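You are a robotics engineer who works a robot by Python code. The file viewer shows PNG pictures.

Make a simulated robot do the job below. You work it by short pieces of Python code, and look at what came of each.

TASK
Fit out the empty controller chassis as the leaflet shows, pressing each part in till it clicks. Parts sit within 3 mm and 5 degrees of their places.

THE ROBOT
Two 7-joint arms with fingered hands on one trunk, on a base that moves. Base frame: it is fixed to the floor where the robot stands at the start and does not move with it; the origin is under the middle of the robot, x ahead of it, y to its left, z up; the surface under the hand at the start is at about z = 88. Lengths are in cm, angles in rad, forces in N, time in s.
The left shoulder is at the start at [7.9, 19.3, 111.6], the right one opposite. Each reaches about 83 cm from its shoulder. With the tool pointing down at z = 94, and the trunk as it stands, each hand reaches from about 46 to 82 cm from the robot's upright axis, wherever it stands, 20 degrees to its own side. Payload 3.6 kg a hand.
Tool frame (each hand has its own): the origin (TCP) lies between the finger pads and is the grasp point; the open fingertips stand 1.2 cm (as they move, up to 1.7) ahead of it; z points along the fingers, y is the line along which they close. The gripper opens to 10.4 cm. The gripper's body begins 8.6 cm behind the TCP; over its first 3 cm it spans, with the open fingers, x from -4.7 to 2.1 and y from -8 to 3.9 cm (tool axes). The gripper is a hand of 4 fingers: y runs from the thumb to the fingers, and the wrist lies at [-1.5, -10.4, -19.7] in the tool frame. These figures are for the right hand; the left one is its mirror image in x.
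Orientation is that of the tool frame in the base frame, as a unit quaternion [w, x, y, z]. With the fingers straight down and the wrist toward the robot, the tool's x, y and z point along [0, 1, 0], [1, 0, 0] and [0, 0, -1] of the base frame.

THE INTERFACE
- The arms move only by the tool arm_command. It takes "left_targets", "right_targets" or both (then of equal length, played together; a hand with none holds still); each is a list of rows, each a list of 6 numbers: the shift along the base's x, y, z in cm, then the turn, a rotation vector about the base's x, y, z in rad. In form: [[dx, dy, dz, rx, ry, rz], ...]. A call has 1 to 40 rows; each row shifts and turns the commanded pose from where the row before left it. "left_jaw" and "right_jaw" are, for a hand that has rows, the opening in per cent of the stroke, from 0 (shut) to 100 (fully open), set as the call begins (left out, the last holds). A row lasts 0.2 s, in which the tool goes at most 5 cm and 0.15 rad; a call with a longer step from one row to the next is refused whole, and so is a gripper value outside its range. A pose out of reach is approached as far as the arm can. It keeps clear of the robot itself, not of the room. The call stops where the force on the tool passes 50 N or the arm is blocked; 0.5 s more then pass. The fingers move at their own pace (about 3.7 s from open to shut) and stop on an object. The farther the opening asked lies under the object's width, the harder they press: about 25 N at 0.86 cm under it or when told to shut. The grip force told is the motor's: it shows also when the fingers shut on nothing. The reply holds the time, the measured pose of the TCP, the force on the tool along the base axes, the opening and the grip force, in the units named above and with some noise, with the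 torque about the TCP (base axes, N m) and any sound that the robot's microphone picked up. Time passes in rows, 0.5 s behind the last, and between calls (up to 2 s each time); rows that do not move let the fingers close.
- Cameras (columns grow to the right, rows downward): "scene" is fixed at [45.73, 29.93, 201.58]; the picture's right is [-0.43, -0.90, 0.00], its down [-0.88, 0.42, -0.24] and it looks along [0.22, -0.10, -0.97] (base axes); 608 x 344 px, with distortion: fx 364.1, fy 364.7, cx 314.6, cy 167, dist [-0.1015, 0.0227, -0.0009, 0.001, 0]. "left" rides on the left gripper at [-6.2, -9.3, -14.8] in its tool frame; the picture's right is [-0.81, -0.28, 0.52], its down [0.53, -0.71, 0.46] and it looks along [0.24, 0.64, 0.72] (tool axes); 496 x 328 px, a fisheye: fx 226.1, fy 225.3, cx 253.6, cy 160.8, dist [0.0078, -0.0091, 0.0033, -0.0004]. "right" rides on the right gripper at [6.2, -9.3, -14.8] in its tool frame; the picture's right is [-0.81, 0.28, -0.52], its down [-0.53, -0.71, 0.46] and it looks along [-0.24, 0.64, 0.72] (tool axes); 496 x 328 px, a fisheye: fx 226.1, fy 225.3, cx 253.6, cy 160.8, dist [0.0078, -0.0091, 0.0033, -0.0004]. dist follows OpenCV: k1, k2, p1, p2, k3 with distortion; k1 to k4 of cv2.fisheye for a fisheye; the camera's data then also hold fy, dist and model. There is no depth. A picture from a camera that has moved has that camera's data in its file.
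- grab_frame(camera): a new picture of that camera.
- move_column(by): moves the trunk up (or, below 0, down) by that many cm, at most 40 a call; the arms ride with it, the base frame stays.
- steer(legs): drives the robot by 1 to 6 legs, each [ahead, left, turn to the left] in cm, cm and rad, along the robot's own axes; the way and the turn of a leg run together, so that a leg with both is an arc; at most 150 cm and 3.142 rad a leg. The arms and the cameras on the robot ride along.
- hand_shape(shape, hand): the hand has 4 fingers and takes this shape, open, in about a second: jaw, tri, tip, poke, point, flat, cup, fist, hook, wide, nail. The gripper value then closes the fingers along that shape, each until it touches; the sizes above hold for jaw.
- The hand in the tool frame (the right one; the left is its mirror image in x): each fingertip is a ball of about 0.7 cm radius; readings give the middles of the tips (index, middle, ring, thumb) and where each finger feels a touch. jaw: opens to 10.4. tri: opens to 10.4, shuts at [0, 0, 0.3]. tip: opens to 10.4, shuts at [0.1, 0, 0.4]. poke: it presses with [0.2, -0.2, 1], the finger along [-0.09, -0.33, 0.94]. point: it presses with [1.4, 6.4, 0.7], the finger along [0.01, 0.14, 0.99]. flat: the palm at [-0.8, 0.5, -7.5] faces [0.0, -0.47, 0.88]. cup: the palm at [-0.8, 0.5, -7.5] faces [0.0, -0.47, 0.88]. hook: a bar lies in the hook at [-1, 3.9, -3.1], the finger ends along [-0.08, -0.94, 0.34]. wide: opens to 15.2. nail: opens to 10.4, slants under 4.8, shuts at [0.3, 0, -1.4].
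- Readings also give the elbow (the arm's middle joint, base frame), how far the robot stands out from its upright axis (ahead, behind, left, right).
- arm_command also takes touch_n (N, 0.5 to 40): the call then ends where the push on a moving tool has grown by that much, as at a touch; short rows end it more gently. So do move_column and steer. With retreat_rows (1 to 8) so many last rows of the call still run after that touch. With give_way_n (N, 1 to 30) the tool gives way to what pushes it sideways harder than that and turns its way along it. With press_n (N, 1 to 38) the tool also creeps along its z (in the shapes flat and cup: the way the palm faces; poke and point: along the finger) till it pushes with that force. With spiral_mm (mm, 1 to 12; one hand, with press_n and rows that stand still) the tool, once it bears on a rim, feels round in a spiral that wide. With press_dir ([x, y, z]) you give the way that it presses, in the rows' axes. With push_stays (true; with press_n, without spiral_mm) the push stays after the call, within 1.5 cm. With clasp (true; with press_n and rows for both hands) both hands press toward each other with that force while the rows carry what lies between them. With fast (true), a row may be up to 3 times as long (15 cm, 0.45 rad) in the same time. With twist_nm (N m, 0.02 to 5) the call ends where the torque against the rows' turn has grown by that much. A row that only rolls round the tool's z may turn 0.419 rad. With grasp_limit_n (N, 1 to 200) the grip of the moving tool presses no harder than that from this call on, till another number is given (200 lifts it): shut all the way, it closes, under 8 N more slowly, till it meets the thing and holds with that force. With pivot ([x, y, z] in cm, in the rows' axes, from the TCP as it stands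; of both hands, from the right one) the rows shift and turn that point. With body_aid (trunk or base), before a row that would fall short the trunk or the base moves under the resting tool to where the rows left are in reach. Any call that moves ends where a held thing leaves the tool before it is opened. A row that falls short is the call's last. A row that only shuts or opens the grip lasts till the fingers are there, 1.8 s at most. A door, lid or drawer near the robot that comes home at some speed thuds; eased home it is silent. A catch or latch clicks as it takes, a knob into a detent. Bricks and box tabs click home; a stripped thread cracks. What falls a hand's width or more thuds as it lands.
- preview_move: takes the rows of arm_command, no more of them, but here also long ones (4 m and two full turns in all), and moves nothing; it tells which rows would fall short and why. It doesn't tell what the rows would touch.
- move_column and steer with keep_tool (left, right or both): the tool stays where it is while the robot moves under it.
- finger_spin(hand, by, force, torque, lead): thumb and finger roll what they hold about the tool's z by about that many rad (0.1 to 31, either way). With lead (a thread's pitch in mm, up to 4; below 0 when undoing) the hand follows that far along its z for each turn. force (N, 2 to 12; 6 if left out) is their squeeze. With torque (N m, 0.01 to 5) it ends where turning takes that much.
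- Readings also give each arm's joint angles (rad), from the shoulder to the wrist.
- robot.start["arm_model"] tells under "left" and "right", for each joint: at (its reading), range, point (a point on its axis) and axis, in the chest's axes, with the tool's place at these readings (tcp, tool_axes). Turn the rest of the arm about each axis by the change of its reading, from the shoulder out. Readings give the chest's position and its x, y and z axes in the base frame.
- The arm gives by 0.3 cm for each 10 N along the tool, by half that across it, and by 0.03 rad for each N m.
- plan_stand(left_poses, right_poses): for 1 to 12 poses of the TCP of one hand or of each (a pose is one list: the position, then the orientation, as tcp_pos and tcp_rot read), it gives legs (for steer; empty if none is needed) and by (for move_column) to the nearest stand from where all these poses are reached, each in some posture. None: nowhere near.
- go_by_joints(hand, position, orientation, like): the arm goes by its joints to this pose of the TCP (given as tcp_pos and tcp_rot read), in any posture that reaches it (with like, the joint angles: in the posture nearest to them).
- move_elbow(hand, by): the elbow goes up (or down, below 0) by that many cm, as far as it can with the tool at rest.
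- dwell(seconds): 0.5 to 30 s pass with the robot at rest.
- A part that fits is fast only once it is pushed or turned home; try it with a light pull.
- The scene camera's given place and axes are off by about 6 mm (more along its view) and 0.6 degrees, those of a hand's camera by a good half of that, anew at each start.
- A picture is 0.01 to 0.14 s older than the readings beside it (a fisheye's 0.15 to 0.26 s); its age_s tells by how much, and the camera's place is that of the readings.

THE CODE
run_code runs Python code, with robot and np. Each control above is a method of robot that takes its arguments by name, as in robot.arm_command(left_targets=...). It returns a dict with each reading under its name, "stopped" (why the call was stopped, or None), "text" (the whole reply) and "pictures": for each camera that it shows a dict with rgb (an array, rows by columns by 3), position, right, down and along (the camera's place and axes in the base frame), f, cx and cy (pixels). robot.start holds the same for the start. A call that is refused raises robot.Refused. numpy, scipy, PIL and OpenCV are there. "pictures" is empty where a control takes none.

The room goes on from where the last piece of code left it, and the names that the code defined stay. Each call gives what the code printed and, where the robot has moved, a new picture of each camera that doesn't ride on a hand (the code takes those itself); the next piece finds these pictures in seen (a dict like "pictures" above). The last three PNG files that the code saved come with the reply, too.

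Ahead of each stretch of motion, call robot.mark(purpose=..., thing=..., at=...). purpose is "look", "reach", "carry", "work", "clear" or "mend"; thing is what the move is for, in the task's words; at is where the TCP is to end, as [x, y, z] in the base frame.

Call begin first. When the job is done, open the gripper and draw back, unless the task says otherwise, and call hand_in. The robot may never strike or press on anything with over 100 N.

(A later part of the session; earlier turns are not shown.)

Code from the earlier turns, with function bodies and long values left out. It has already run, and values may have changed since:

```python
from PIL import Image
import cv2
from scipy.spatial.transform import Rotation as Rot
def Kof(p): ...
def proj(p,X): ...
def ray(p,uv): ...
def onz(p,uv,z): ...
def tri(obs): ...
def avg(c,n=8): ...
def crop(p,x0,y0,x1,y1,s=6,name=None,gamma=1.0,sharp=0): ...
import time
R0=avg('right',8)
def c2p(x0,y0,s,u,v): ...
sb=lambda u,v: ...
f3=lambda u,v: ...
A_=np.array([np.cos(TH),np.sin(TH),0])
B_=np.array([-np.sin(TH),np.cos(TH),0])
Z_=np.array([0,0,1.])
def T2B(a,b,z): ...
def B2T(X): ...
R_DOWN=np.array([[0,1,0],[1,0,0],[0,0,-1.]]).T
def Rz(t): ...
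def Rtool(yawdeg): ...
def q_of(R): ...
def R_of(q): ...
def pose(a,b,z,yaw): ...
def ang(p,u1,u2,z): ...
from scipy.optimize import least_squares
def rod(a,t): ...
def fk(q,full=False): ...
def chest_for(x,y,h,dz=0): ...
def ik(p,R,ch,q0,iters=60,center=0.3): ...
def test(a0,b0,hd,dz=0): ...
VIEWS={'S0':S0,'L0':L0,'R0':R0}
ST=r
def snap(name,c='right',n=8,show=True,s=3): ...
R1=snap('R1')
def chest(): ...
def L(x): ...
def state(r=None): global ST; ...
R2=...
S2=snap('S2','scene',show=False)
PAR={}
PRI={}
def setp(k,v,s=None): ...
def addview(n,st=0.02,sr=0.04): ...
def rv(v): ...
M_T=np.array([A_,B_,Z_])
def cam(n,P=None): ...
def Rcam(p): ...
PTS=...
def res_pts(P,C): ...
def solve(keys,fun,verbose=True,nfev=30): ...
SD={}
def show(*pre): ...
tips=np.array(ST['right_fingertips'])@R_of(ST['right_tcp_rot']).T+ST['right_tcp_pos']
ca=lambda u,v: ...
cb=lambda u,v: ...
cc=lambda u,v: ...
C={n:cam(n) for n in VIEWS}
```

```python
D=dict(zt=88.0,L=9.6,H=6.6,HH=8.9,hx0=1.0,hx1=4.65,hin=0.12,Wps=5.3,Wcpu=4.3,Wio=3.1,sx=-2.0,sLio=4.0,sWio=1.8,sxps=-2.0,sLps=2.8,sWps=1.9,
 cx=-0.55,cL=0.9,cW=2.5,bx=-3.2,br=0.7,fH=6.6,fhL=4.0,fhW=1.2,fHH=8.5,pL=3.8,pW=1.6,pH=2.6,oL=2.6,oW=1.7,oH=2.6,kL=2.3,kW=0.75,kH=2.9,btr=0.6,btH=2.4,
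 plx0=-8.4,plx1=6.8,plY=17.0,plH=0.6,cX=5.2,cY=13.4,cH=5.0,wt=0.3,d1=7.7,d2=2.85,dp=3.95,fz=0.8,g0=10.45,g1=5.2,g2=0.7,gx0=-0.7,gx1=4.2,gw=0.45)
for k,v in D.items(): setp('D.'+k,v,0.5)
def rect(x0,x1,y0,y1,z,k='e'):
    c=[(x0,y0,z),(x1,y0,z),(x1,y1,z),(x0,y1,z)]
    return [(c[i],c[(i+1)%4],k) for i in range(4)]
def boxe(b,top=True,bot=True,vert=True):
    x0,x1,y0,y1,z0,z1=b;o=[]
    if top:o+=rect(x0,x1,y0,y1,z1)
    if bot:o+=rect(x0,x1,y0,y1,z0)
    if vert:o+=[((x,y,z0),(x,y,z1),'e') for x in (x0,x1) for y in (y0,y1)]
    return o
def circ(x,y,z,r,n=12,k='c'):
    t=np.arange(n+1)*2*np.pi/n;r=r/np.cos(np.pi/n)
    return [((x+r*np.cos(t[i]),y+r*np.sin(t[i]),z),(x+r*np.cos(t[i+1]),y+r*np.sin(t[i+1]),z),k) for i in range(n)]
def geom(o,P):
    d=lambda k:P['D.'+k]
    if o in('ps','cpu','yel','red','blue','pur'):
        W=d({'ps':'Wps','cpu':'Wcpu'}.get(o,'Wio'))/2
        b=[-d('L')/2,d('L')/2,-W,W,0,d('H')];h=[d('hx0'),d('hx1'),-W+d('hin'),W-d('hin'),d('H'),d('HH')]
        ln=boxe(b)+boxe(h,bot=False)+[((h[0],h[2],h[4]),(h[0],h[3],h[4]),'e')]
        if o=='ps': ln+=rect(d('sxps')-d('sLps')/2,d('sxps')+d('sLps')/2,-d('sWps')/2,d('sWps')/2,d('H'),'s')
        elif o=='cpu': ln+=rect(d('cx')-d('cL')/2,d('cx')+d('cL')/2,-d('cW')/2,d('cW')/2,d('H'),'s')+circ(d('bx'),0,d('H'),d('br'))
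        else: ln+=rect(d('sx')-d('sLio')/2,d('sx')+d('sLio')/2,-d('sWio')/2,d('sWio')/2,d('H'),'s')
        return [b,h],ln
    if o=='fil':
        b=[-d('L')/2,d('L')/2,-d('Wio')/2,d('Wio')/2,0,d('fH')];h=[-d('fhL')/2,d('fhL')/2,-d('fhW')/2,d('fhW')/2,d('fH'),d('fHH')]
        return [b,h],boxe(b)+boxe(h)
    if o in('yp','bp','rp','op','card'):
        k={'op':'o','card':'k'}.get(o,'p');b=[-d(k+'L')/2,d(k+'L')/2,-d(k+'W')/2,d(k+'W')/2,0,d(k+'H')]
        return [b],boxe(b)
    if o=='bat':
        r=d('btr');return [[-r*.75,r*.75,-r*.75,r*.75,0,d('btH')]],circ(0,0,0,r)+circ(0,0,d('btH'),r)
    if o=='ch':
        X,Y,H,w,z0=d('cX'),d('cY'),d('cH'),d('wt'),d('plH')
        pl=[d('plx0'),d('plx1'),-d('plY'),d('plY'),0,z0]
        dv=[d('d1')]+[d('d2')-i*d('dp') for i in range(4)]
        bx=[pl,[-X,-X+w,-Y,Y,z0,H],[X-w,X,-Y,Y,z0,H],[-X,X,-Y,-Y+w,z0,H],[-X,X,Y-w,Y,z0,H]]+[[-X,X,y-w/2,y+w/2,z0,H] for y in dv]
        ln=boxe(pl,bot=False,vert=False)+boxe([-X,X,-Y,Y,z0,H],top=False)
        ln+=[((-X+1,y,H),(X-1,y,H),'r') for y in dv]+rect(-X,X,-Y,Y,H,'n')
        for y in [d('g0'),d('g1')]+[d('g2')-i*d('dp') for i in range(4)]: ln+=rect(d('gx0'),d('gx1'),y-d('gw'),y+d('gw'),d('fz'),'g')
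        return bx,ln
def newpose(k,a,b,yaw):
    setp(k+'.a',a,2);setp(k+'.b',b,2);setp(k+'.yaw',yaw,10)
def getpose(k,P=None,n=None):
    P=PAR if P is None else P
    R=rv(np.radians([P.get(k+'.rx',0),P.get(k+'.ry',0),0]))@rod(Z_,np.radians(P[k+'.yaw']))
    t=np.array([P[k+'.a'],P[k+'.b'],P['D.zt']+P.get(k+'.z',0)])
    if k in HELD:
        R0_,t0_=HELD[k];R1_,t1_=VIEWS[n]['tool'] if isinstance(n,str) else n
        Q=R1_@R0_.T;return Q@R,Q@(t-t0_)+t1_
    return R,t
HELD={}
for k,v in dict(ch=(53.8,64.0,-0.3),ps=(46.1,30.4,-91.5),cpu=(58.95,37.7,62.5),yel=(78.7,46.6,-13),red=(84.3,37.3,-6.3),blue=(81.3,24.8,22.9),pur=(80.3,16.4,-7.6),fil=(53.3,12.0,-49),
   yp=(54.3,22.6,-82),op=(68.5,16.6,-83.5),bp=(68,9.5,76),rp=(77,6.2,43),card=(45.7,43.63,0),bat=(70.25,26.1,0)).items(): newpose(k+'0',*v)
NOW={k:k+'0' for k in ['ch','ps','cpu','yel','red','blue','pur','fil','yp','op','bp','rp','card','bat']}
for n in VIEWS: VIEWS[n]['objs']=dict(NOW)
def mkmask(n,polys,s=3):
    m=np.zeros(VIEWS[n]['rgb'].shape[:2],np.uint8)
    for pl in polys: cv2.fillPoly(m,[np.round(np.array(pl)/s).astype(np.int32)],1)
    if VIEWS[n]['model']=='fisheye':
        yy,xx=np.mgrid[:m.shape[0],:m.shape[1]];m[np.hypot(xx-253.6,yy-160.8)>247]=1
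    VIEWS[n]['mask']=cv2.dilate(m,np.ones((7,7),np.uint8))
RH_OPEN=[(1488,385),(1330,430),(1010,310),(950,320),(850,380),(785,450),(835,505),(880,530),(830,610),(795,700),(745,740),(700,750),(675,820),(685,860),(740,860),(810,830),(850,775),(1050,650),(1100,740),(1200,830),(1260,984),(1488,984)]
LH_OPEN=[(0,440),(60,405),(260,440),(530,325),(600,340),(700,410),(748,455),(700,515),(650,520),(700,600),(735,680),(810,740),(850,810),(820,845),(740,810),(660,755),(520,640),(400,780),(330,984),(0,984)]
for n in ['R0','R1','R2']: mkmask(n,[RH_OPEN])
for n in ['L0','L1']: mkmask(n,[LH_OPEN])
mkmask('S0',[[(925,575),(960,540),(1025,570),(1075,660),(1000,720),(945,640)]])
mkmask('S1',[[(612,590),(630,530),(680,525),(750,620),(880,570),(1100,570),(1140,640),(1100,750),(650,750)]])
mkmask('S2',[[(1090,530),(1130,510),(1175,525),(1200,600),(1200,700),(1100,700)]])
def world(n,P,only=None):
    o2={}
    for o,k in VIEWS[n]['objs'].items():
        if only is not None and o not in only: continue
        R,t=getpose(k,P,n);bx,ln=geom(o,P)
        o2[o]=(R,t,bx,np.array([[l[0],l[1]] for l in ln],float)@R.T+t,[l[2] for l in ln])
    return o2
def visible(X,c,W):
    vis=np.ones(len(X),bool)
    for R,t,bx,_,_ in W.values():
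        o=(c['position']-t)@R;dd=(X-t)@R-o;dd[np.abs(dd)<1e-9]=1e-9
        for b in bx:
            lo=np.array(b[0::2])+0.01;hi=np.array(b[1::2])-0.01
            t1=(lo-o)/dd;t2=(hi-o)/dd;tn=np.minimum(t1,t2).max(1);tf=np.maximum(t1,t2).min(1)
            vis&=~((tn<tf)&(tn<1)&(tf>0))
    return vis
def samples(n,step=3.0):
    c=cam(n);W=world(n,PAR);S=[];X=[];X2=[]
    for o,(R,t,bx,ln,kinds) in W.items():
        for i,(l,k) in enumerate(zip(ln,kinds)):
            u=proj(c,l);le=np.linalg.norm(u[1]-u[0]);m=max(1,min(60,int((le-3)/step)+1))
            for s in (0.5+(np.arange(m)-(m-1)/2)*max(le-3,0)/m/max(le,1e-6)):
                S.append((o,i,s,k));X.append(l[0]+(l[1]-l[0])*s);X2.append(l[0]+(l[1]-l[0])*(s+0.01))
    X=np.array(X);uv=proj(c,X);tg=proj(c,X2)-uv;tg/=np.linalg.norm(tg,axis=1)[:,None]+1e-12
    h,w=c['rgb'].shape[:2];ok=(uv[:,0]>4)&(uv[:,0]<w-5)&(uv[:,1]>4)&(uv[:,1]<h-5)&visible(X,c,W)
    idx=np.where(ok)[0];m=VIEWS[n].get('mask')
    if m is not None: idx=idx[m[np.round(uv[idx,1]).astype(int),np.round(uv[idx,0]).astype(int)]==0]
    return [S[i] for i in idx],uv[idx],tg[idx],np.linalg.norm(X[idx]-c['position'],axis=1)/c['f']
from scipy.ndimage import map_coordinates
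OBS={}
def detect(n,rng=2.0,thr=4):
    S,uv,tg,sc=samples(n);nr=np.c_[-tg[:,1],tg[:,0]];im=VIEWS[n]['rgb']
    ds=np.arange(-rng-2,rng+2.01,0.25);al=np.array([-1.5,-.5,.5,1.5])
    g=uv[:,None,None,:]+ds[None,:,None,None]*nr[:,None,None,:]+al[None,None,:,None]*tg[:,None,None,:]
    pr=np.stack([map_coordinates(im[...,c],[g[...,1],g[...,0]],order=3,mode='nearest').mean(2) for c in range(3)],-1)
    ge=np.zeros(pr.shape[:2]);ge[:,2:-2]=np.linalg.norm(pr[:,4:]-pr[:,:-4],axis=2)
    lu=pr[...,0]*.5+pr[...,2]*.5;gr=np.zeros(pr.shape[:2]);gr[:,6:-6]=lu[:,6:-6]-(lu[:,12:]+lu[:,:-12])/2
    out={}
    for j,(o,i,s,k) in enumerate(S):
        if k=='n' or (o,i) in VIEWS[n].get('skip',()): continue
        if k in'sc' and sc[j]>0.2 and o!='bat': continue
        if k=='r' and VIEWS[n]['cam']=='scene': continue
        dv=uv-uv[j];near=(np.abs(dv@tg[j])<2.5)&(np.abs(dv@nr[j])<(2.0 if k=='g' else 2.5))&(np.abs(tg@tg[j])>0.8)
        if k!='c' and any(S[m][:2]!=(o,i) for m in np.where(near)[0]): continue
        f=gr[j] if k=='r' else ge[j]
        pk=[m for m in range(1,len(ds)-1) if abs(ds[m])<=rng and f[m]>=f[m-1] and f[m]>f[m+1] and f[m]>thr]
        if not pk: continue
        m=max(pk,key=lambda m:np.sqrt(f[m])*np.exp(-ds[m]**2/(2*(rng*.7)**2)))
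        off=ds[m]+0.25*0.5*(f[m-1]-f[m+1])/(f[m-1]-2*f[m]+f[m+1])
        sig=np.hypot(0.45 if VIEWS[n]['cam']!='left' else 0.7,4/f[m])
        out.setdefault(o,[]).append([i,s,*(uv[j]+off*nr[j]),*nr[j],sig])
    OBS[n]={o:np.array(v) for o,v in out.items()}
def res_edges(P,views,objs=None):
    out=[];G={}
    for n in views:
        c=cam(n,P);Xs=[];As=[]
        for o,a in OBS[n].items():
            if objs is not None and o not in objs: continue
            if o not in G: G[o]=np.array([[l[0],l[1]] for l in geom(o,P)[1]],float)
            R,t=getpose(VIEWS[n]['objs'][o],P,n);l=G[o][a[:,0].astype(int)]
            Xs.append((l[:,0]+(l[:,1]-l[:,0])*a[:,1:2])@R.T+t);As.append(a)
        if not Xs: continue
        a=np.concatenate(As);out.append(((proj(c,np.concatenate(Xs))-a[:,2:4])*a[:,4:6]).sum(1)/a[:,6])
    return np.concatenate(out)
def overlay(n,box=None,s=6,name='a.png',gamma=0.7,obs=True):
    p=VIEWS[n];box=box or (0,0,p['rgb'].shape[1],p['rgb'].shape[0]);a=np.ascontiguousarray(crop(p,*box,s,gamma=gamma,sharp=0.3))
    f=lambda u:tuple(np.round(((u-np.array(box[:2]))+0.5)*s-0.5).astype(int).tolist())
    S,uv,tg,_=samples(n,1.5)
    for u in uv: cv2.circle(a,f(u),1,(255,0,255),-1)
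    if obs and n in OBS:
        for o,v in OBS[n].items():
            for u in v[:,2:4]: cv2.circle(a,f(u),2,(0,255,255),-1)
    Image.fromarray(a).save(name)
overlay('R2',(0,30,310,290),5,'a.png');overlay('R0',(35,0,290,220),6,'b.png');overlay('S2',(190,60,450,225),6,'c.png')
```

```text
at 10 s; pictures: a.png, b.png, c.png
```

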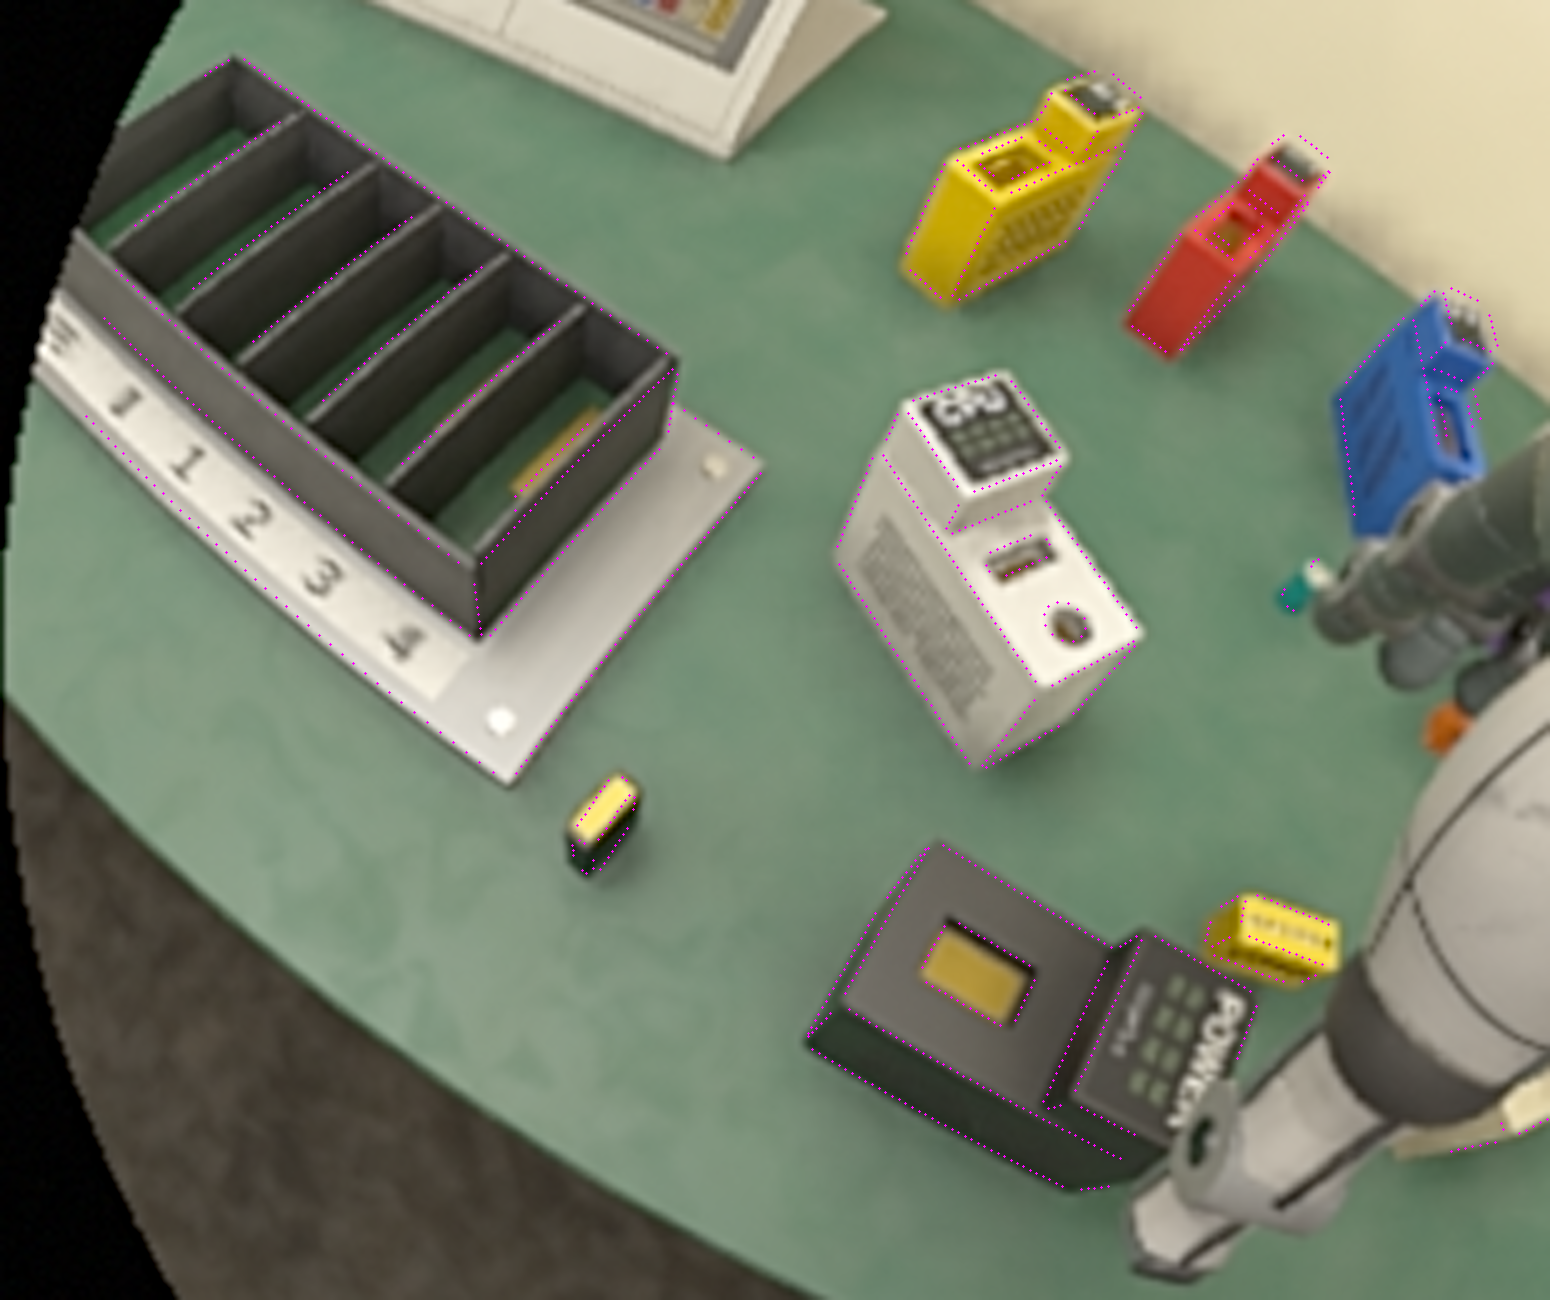

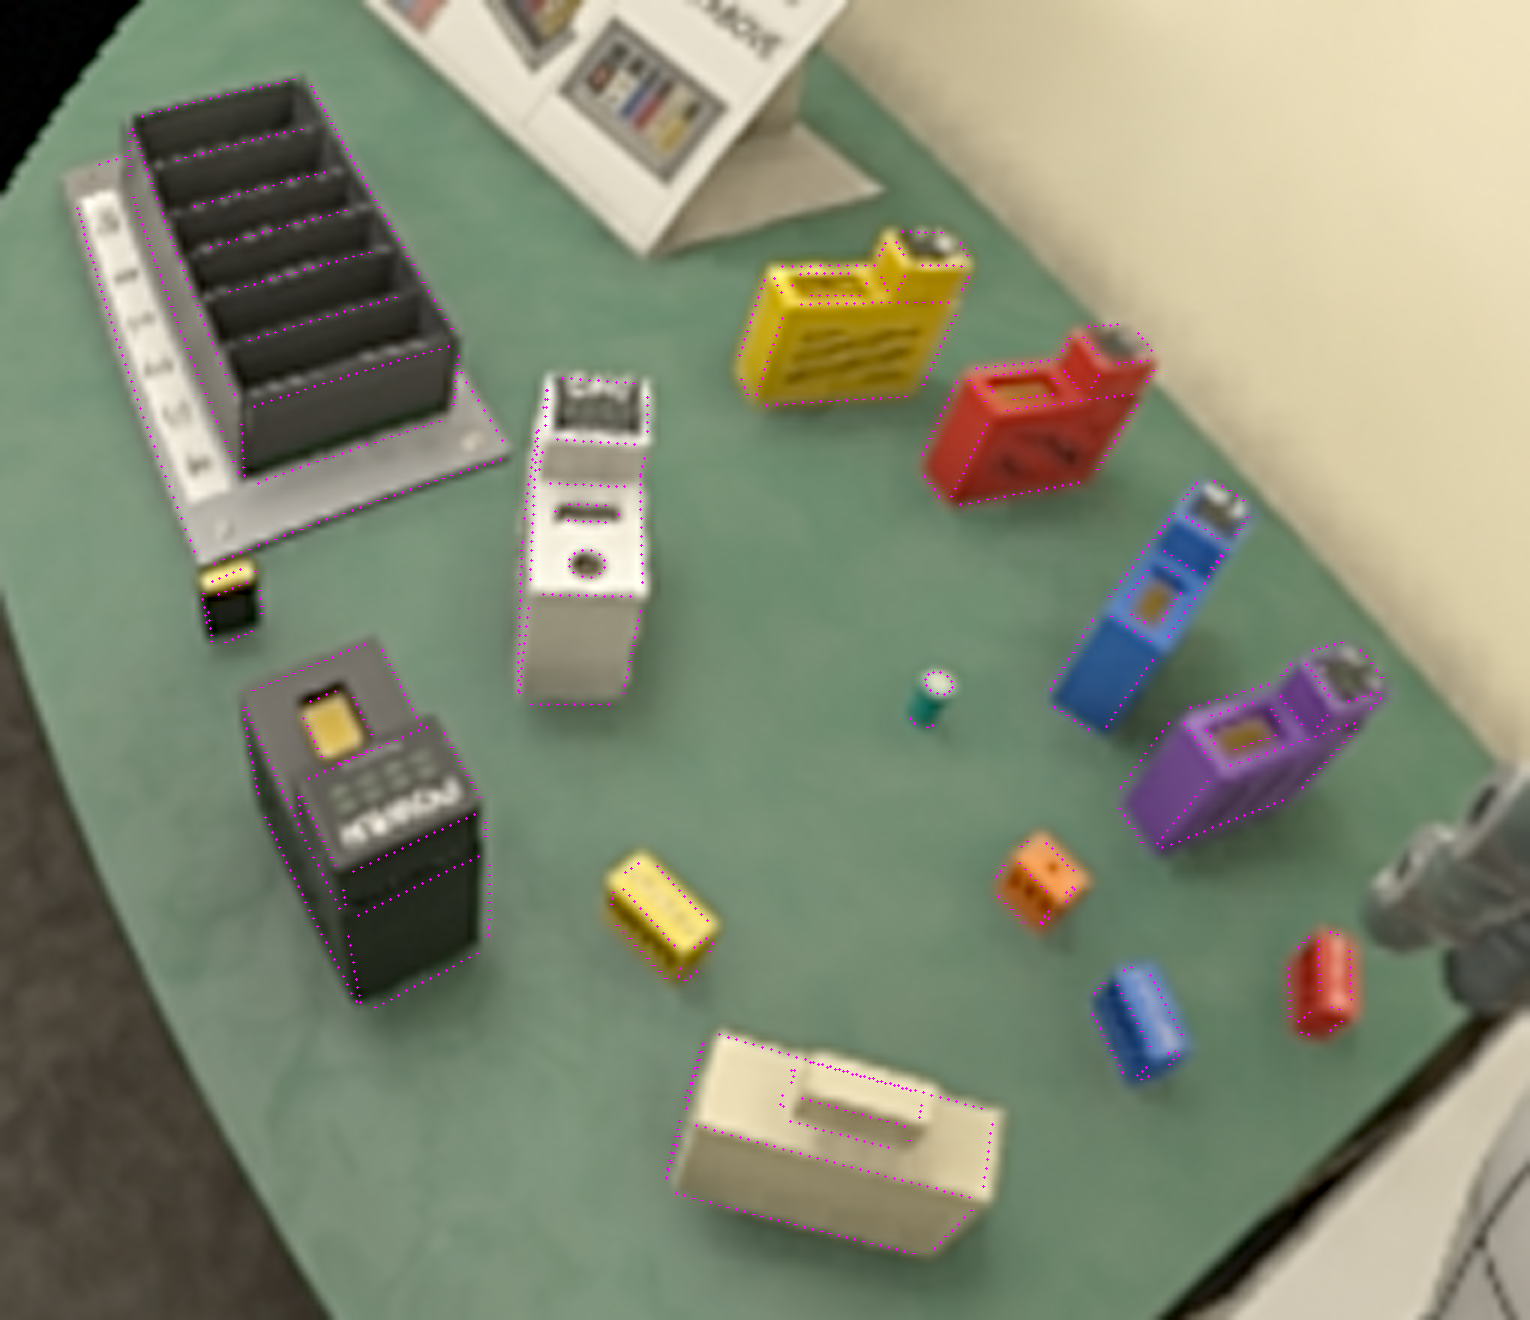

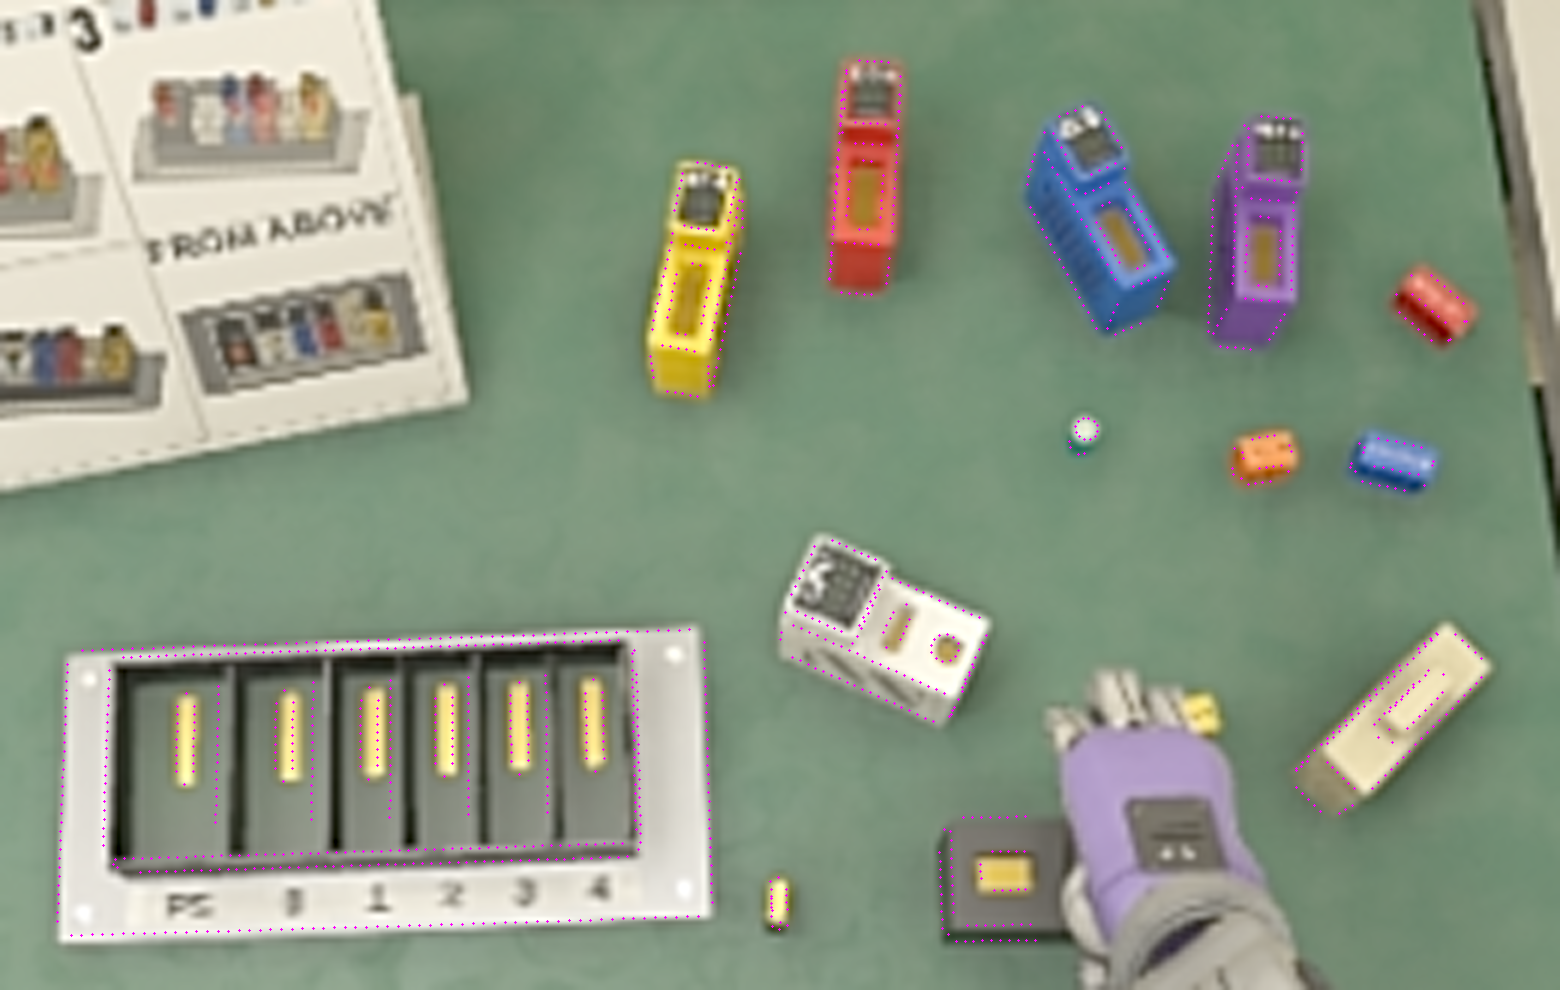

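```python
setp('D.d1',7.3,.5);setp('D.d2',2.35,.5);setp('D.dp',3.83,.5);setp('D.cY',13.2,.5);setp('D.cH',4.8,.5);setp('D.g1',4.85,.5);setp('D.g2',0.45,.5);setp('D.g0',10.3,.5)
R2['tool']=(M_T@R_of(ST['right_tcp_rot']),B2T(ST['right_tcp_pos']))
TIPS=[('R2',np.array(ST['right_fingertips'][0]),ca(836,400)),('R2',np.array(ST['right_fingertips'][1]),ca(930,464))]
def res_tips(P):
    return np.concatenate([(proj(cam(n,P),VIEWS[n]['tool'][0]@x+VIEWS[n]['tool'][1])[0]-uv)/1.0 for n,x,uv in TIPS])
PTS={k:v for k,v in PTS.items() if k[0] in 'stl'}
for k in list(PAR):
    if k.startswith('pt.') and k[3:-1] not in PTS: del PAR[k]
GV=['S0','S2','L0','L1','R0','R1','R2']
def resall(P): return np.r_[res_edges(P,GV),res_pts(P,{n:cam(n,P) for n in ['S0','L0','L1','R0','R1','R2']}),res_tips(P)]
t=time.time()
for rng in [2.5,2,1.5,1.3]:
    for n in GV: detect(n,rng)
    solve(list(PAR),resall,nfev=6)
    print(time.time()-t)
show('right.','left.','scene.','D.','R0.','R1.','R2.',*[k+'.' for k in NOW.values()]);print(res_tips(PAR))
overlay('R2',(0,30,310,290),5,'a.png');overlay('R1',(140,140,400,328),6,'b.png');overlay('S2',(190,60,450,225),6,'c.png')
```

```text
rms 0.7157708513861483 3359
8.309229612350464
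rms 0.6139813773916816 3353
17.226163387298584
rms 0.583627055181575 3344
23.297486066818237
rms 0.5643055461129852 3337
28.18620753288269
right. t0=-0.91±0.08 r0=-0.23±0.05 t1=0.09±0.07 r1=0.00±0.05 t2=-0.38±0.12 r2=-0.01±0.04
left. t0=0.09±0.11 r0=0.30±0.09 t1=0.15±0.09 r1=0.09±0.08 t2=-1.06±0.12 r2=0.17±0.06
scene. t0=0.54±0.21 r0=-0.20±0.13 t1=-0.36±0.26 r1=0.39±0.10 t2=0.69±0.14 r2=0.33±0.04
D. zt=88.28±0.12 L=9.45±0.02 H=6.46±0.02 HH=8.93±0.02 hx0=0.98±0.02 hx1=4.70±0.02 hin=0.17±0.01 Wps=5.41±0.02 Wcpu=4.51±0.02 Wio=3.18±0.02 sx=-2.00±0.50 sLio=4.00±0.50 sWio=1.80±0.50 sxps=-1.87±0.03 sLps=2.75±0.04 sWps=1.90±0.03 cx=-0.73±0.03 cL=1.00±0.05 cW=2.55±0.09 bx=-3.45±0.03 br=0.65±0.02 fH=6.48±0.05 fhL=3.80±0.07 fhW=1.33±0.03 fHH=8.77±0.05 pL=3.85±0.04 pW=1.86±0.03 pH=2.53±0.04 oL=2.73±0.09 oW=1.87±0.06 oH=2.60±0.08 kL=2.35±0.06 kW=0.86±0.03 kH=2.90±0.06 btr=0.61±0.02 btH=2.32±0.05 plx0=-8.48±0.03 plx1=6.94±0.04 plY=16.96±0.02 plH=0.52±0.04 cX=5.33±0.03 cY=13.29±0.02 cH=5.14±0.04 wt=0.30±0.50 d1=7.11±0.03 d2=2.09±0.02 dp=3.80±0.01 fz=1.58±0.06 g0=10.10±0.03 g1=4.59±0.03 g2=0.20±0.02 gx0=-0.54±0.05 gx1=4.03±0.05 gw=0.45±0.01
R0. t0=-0.02±0.02 r0=0.16±0.03 t1=0.03±0.02 r1=0.09±0.03 t2=0.02±0.02 r2=0.05±0.03
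R1. t0=-0.01±0.02 r0=0.03±0.03 t1=0.01±0.02 r1=0.05±0.03 t2=0.01±0.02 r2=0.01±0.03
R2. t0=0.02±0.02 r0=-0.19±0.03 t1=-0.04±0.02 r1=-0.14±0.03 t2=-0.02±0.02 r2=-0.06±0.03
ch0. a=53.71±0.09 b=63.84±0.07 yaw=0.29±0.05
ps0. a=46.03±0.08 b=30.35±0.07 yaw=-92.25±0.15
cpu0. a=59.02±0.08 b=37.52±0.07 yaw=63.28±0.17
yel0. a=78.76±0.09 b=46.49±0.08 yaw=-11.55±0.25
red0. a=84.58±0.09 b=37.04±0.08 yaw=-5.76±0.32
blue0. a=81.37±0.09 b=24.42±0.07 yaw=24.66±0.29
pur0. a=80.39±0.09 b=15.90±0.07 yaw=-6.91±0.32
fil0. a=53.51±0.08 b=11.53±0.07 yaw=-48.93±0.21
yp0. a=54.23±0.08 b=22.38±0.07 yaw=-77.82±0.90
op0. a=68.66±0.10 b=16.15±0.08 yaw=-76.79±2.34
bp0. a=68.18±0.09 b=9.10±0.08 yaw=70.83±1.62
rp0. a=77.19±0.10 b=5.71±0.08 yaw=43.29±1.65
card0. a=45.61±0.09 b=43.43±0.07 yaw=-9.92±1.46
bat0. a=70.33±0.09 b=25.86±0.07 yaw=0.00±10.00
[2.14 1.35 1.87 0.5 ]
at 10 s; pictures: a.png, b.png, c.png
```

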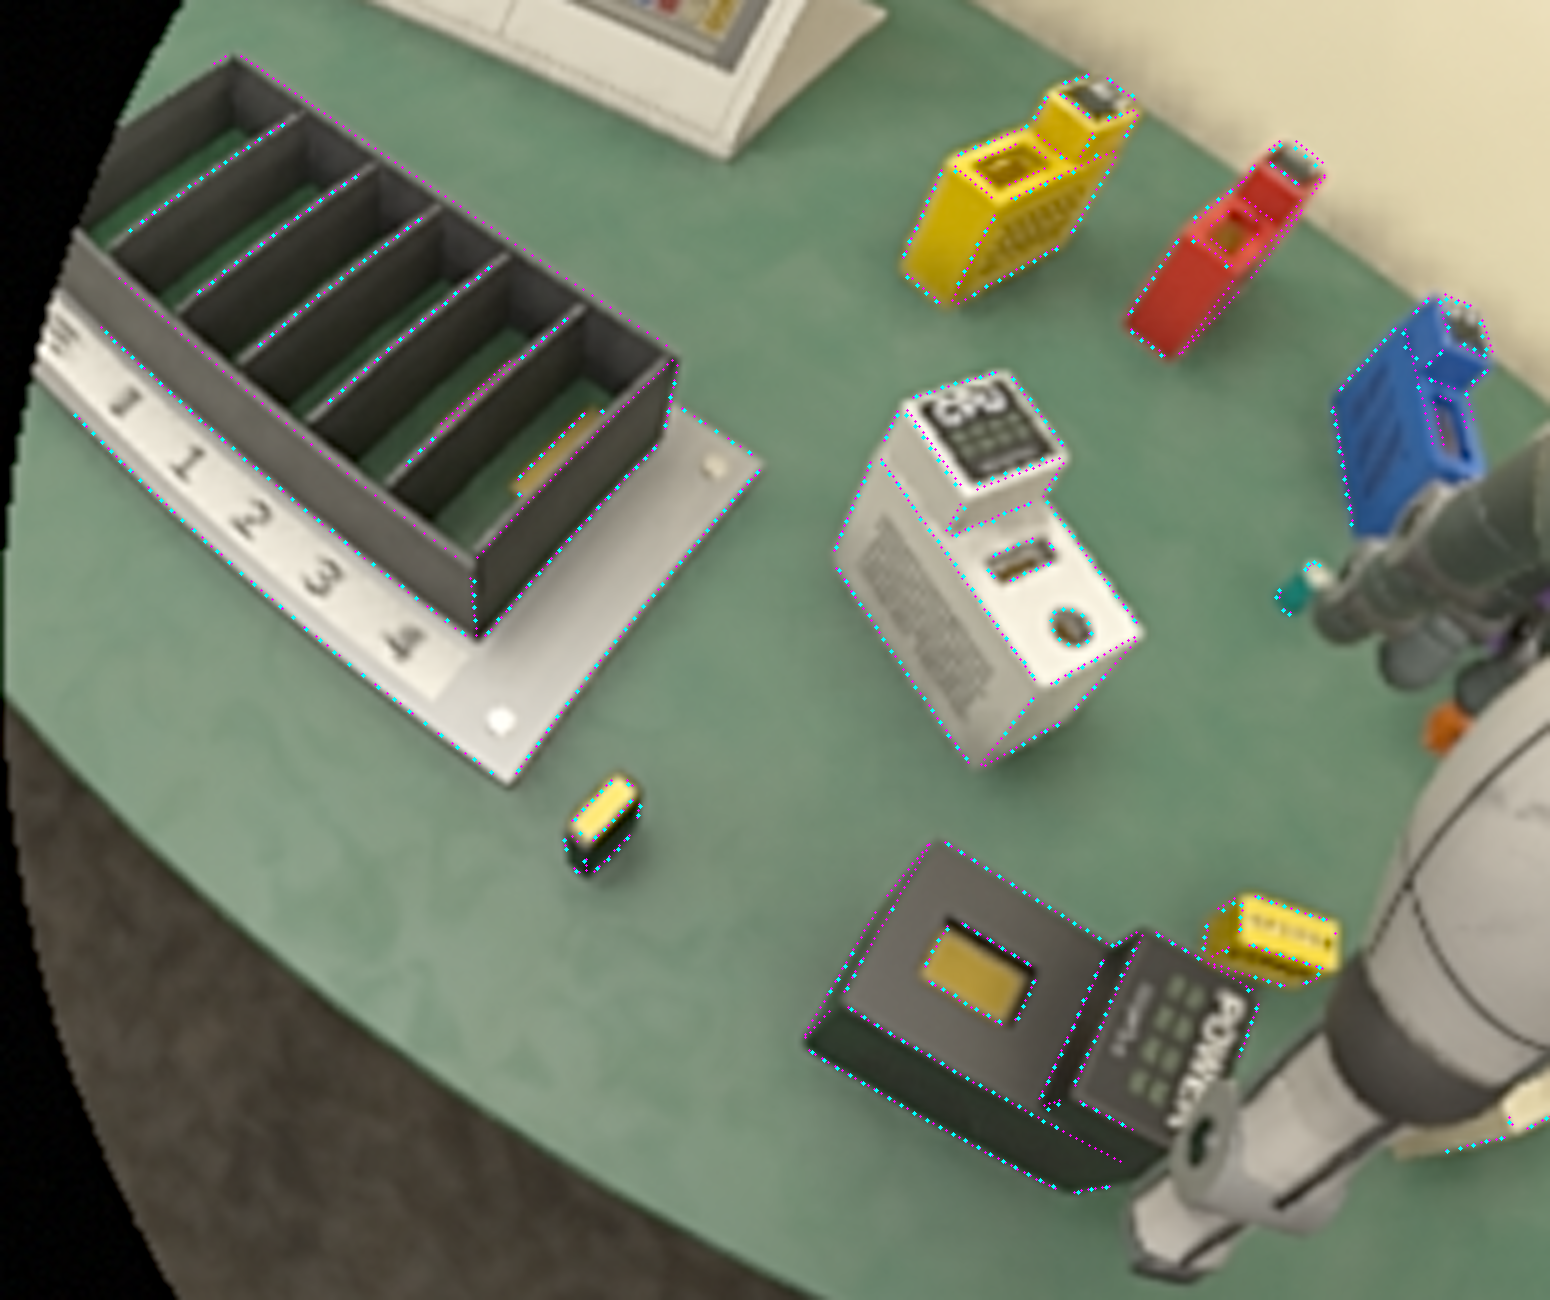

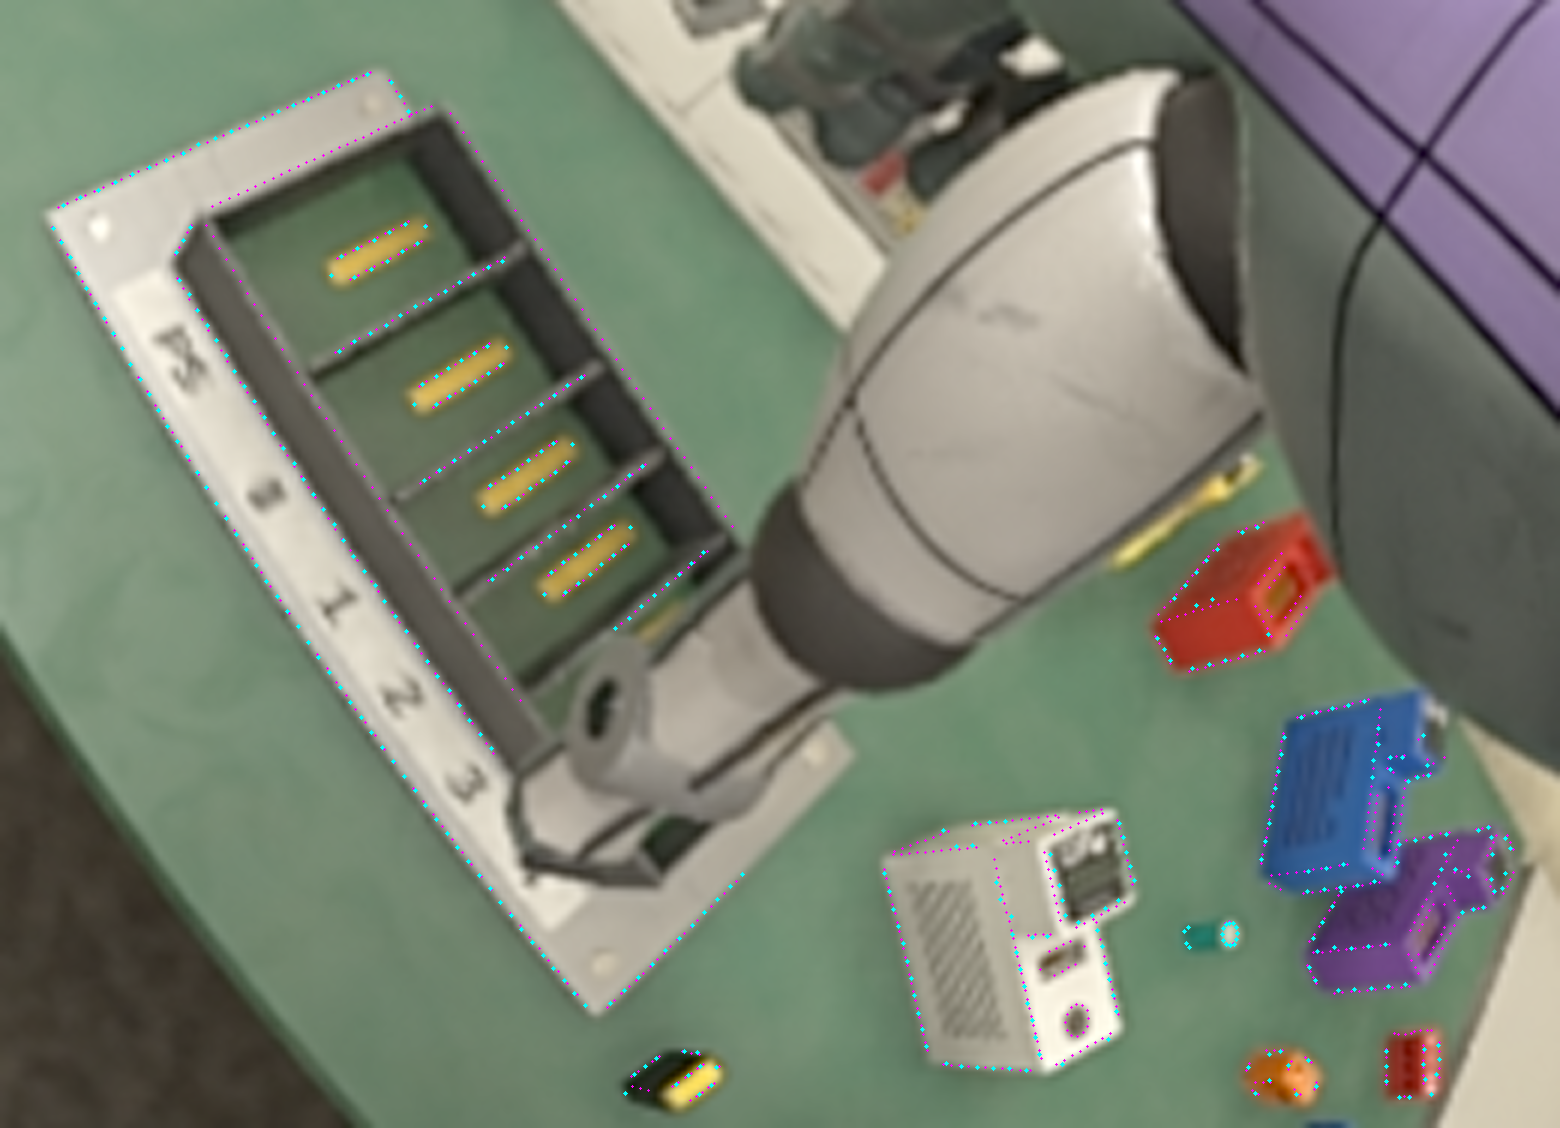

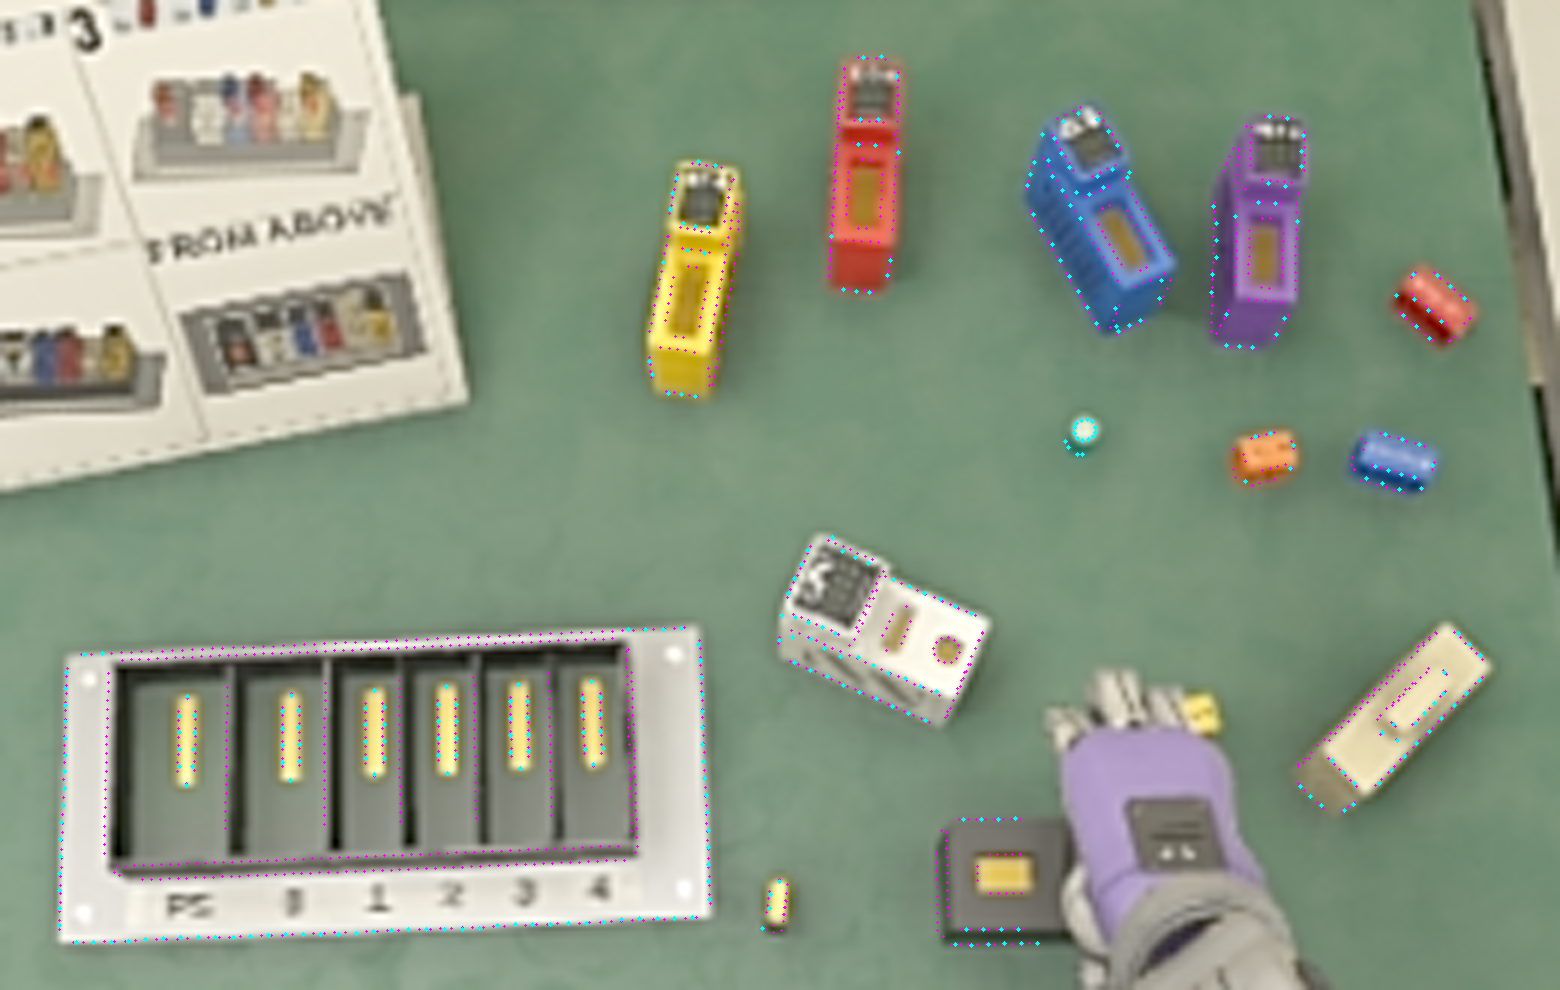

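```python
from scipy.spatial.transform import Slerp
def RT(yaw,tilt=None):
    R=Rz(np.radians(yaw))@R_DOWN
    return R if tilt is None else R@rv(np.radians(tilt))
def tool(): return M_T@R_of(ST['right_tcp_rot']),B2T(ST['right_tcp_pos'])
def mkrows(wps,vmax=4.0,wmax=0.13,rnd=3.0,nmin=1):
    R0_,p0=tool();ps=[p0]+[np.array(w[0],float) for w in wps];Rs=[R0_]
    for w in wps: Rs.append(Rs[-1] if w[1] is None else w[1])
    k=vmax/wmax
    seg=[max(np.linalg.norm(ps[i+1]-ps[i]),k*np.linalg.norm(Rot.from_matrix(Rs[i+1]@Rs[i].T).as_rotvec()),1e-4) for i in range(len(wps))]
    s=np.r_[0,np.cumsum(seg)];sl=Slerp(s,Rot.from_matrix(Rs));ps=np.array(ps)
    def at(x):
        h=min(rnd,x,s[-1]-x);xs=np.clip(x+np.linspace(-h,h,11),0,s[-1])
        return np.array([np.interp(xs,s,ps[:,i]).mean() for i in range(3)]),sl(xs).mean().as_matrix()
    n=nmin
    while True:
        v=np.minimum(1,np.minimum(np.arange(n)+0.8,np.arange(n)[::-1]+0.6)/2.6)
        if v.sum()*vmax>=s[-1]: break
        n+=1
    xs=np.clip(np.r_[0,np.cumsum(v)]/v.sum()*s[-1],0,s[-1]);Q=[at(x) for x in xs]
    return [L(M_T.T@(Q[i+1][0]-Q[i][0]))+L(M_T.T@Rot.from_matrix(Q[i+1][1]@Q[i][1].T).as_rotvec()) for i in range(n)]
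ZERO=[0.]*6
def go(wps,opening=None,hold=0,vmax=4.0,wmax=0.13,rnd=3.0,nmin=1,**kw):
    rows=mkrows(wps,vmax,wmax,rnd,nmin)+[ZERO]*hold
    if opening is not None: kw['right_jaw']=float(np.clip(opening/10.4*100,0,100))
    r=robot.arm_command(right_targets=rows,**kw);state(r);return r
def cmd(rows,opening=None,**kw):
    if opening is not None: kw['right_jaw']=float(np.clip(opening/10.4*100,0,100))
    r=robot.arm_command(right_targets=[L(M_T.T@np.array(x[:3],float))+L(M_T.T@np.array(x[3:],float)) for x in rows],**kw);state(r);return r
def mark(purpose,thing,p): robot.mark(purpose=purpose,thing=thing,at=L(np.round(T2B(*p),1)))
def look(n,show=True):
    p=snap(n,show=show);p['tool']=tool();p['objs']=dict(NOW);p['tips']=np.array(ST['right_fingertips']);p['shape']=ST['right_shape'];p['q']=ST['right_joint angles'];addview(n,0.03,0.06);return p
def W_(o,x):
    R,t=getpose(NOW[o],n=tool());return R@np.array(x,float)+t
g=W_('ps',[-0.5,0,6.15]);print(g)
mark('reach','power module',g)
go([(g,RT(-2.25))],opening=7.6,vmax=3)
print(ST['right_fingertips'])
look('R3');
```

```text
[46.05 30.85 94.43]
t 11.6 tcp [46.06 30.89 94.39] yaw -2.52 z [-0.29 -0.22] F [ 0.11  0.26 -0.3 ] T [-0.03  0.06 -0.03] open 7.72 gf 0.0 stop None ["right joints allow a turn about the tool's z of: [1.222, -2.618]"]
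[[0.62, 4.45, 0.44], [-1.05, 4.53, 0.45], [-2.7, 4.64, 0.03], [0.01, -4.55, 0.38]]
at 12 s; pictures: scene, R3.png
```

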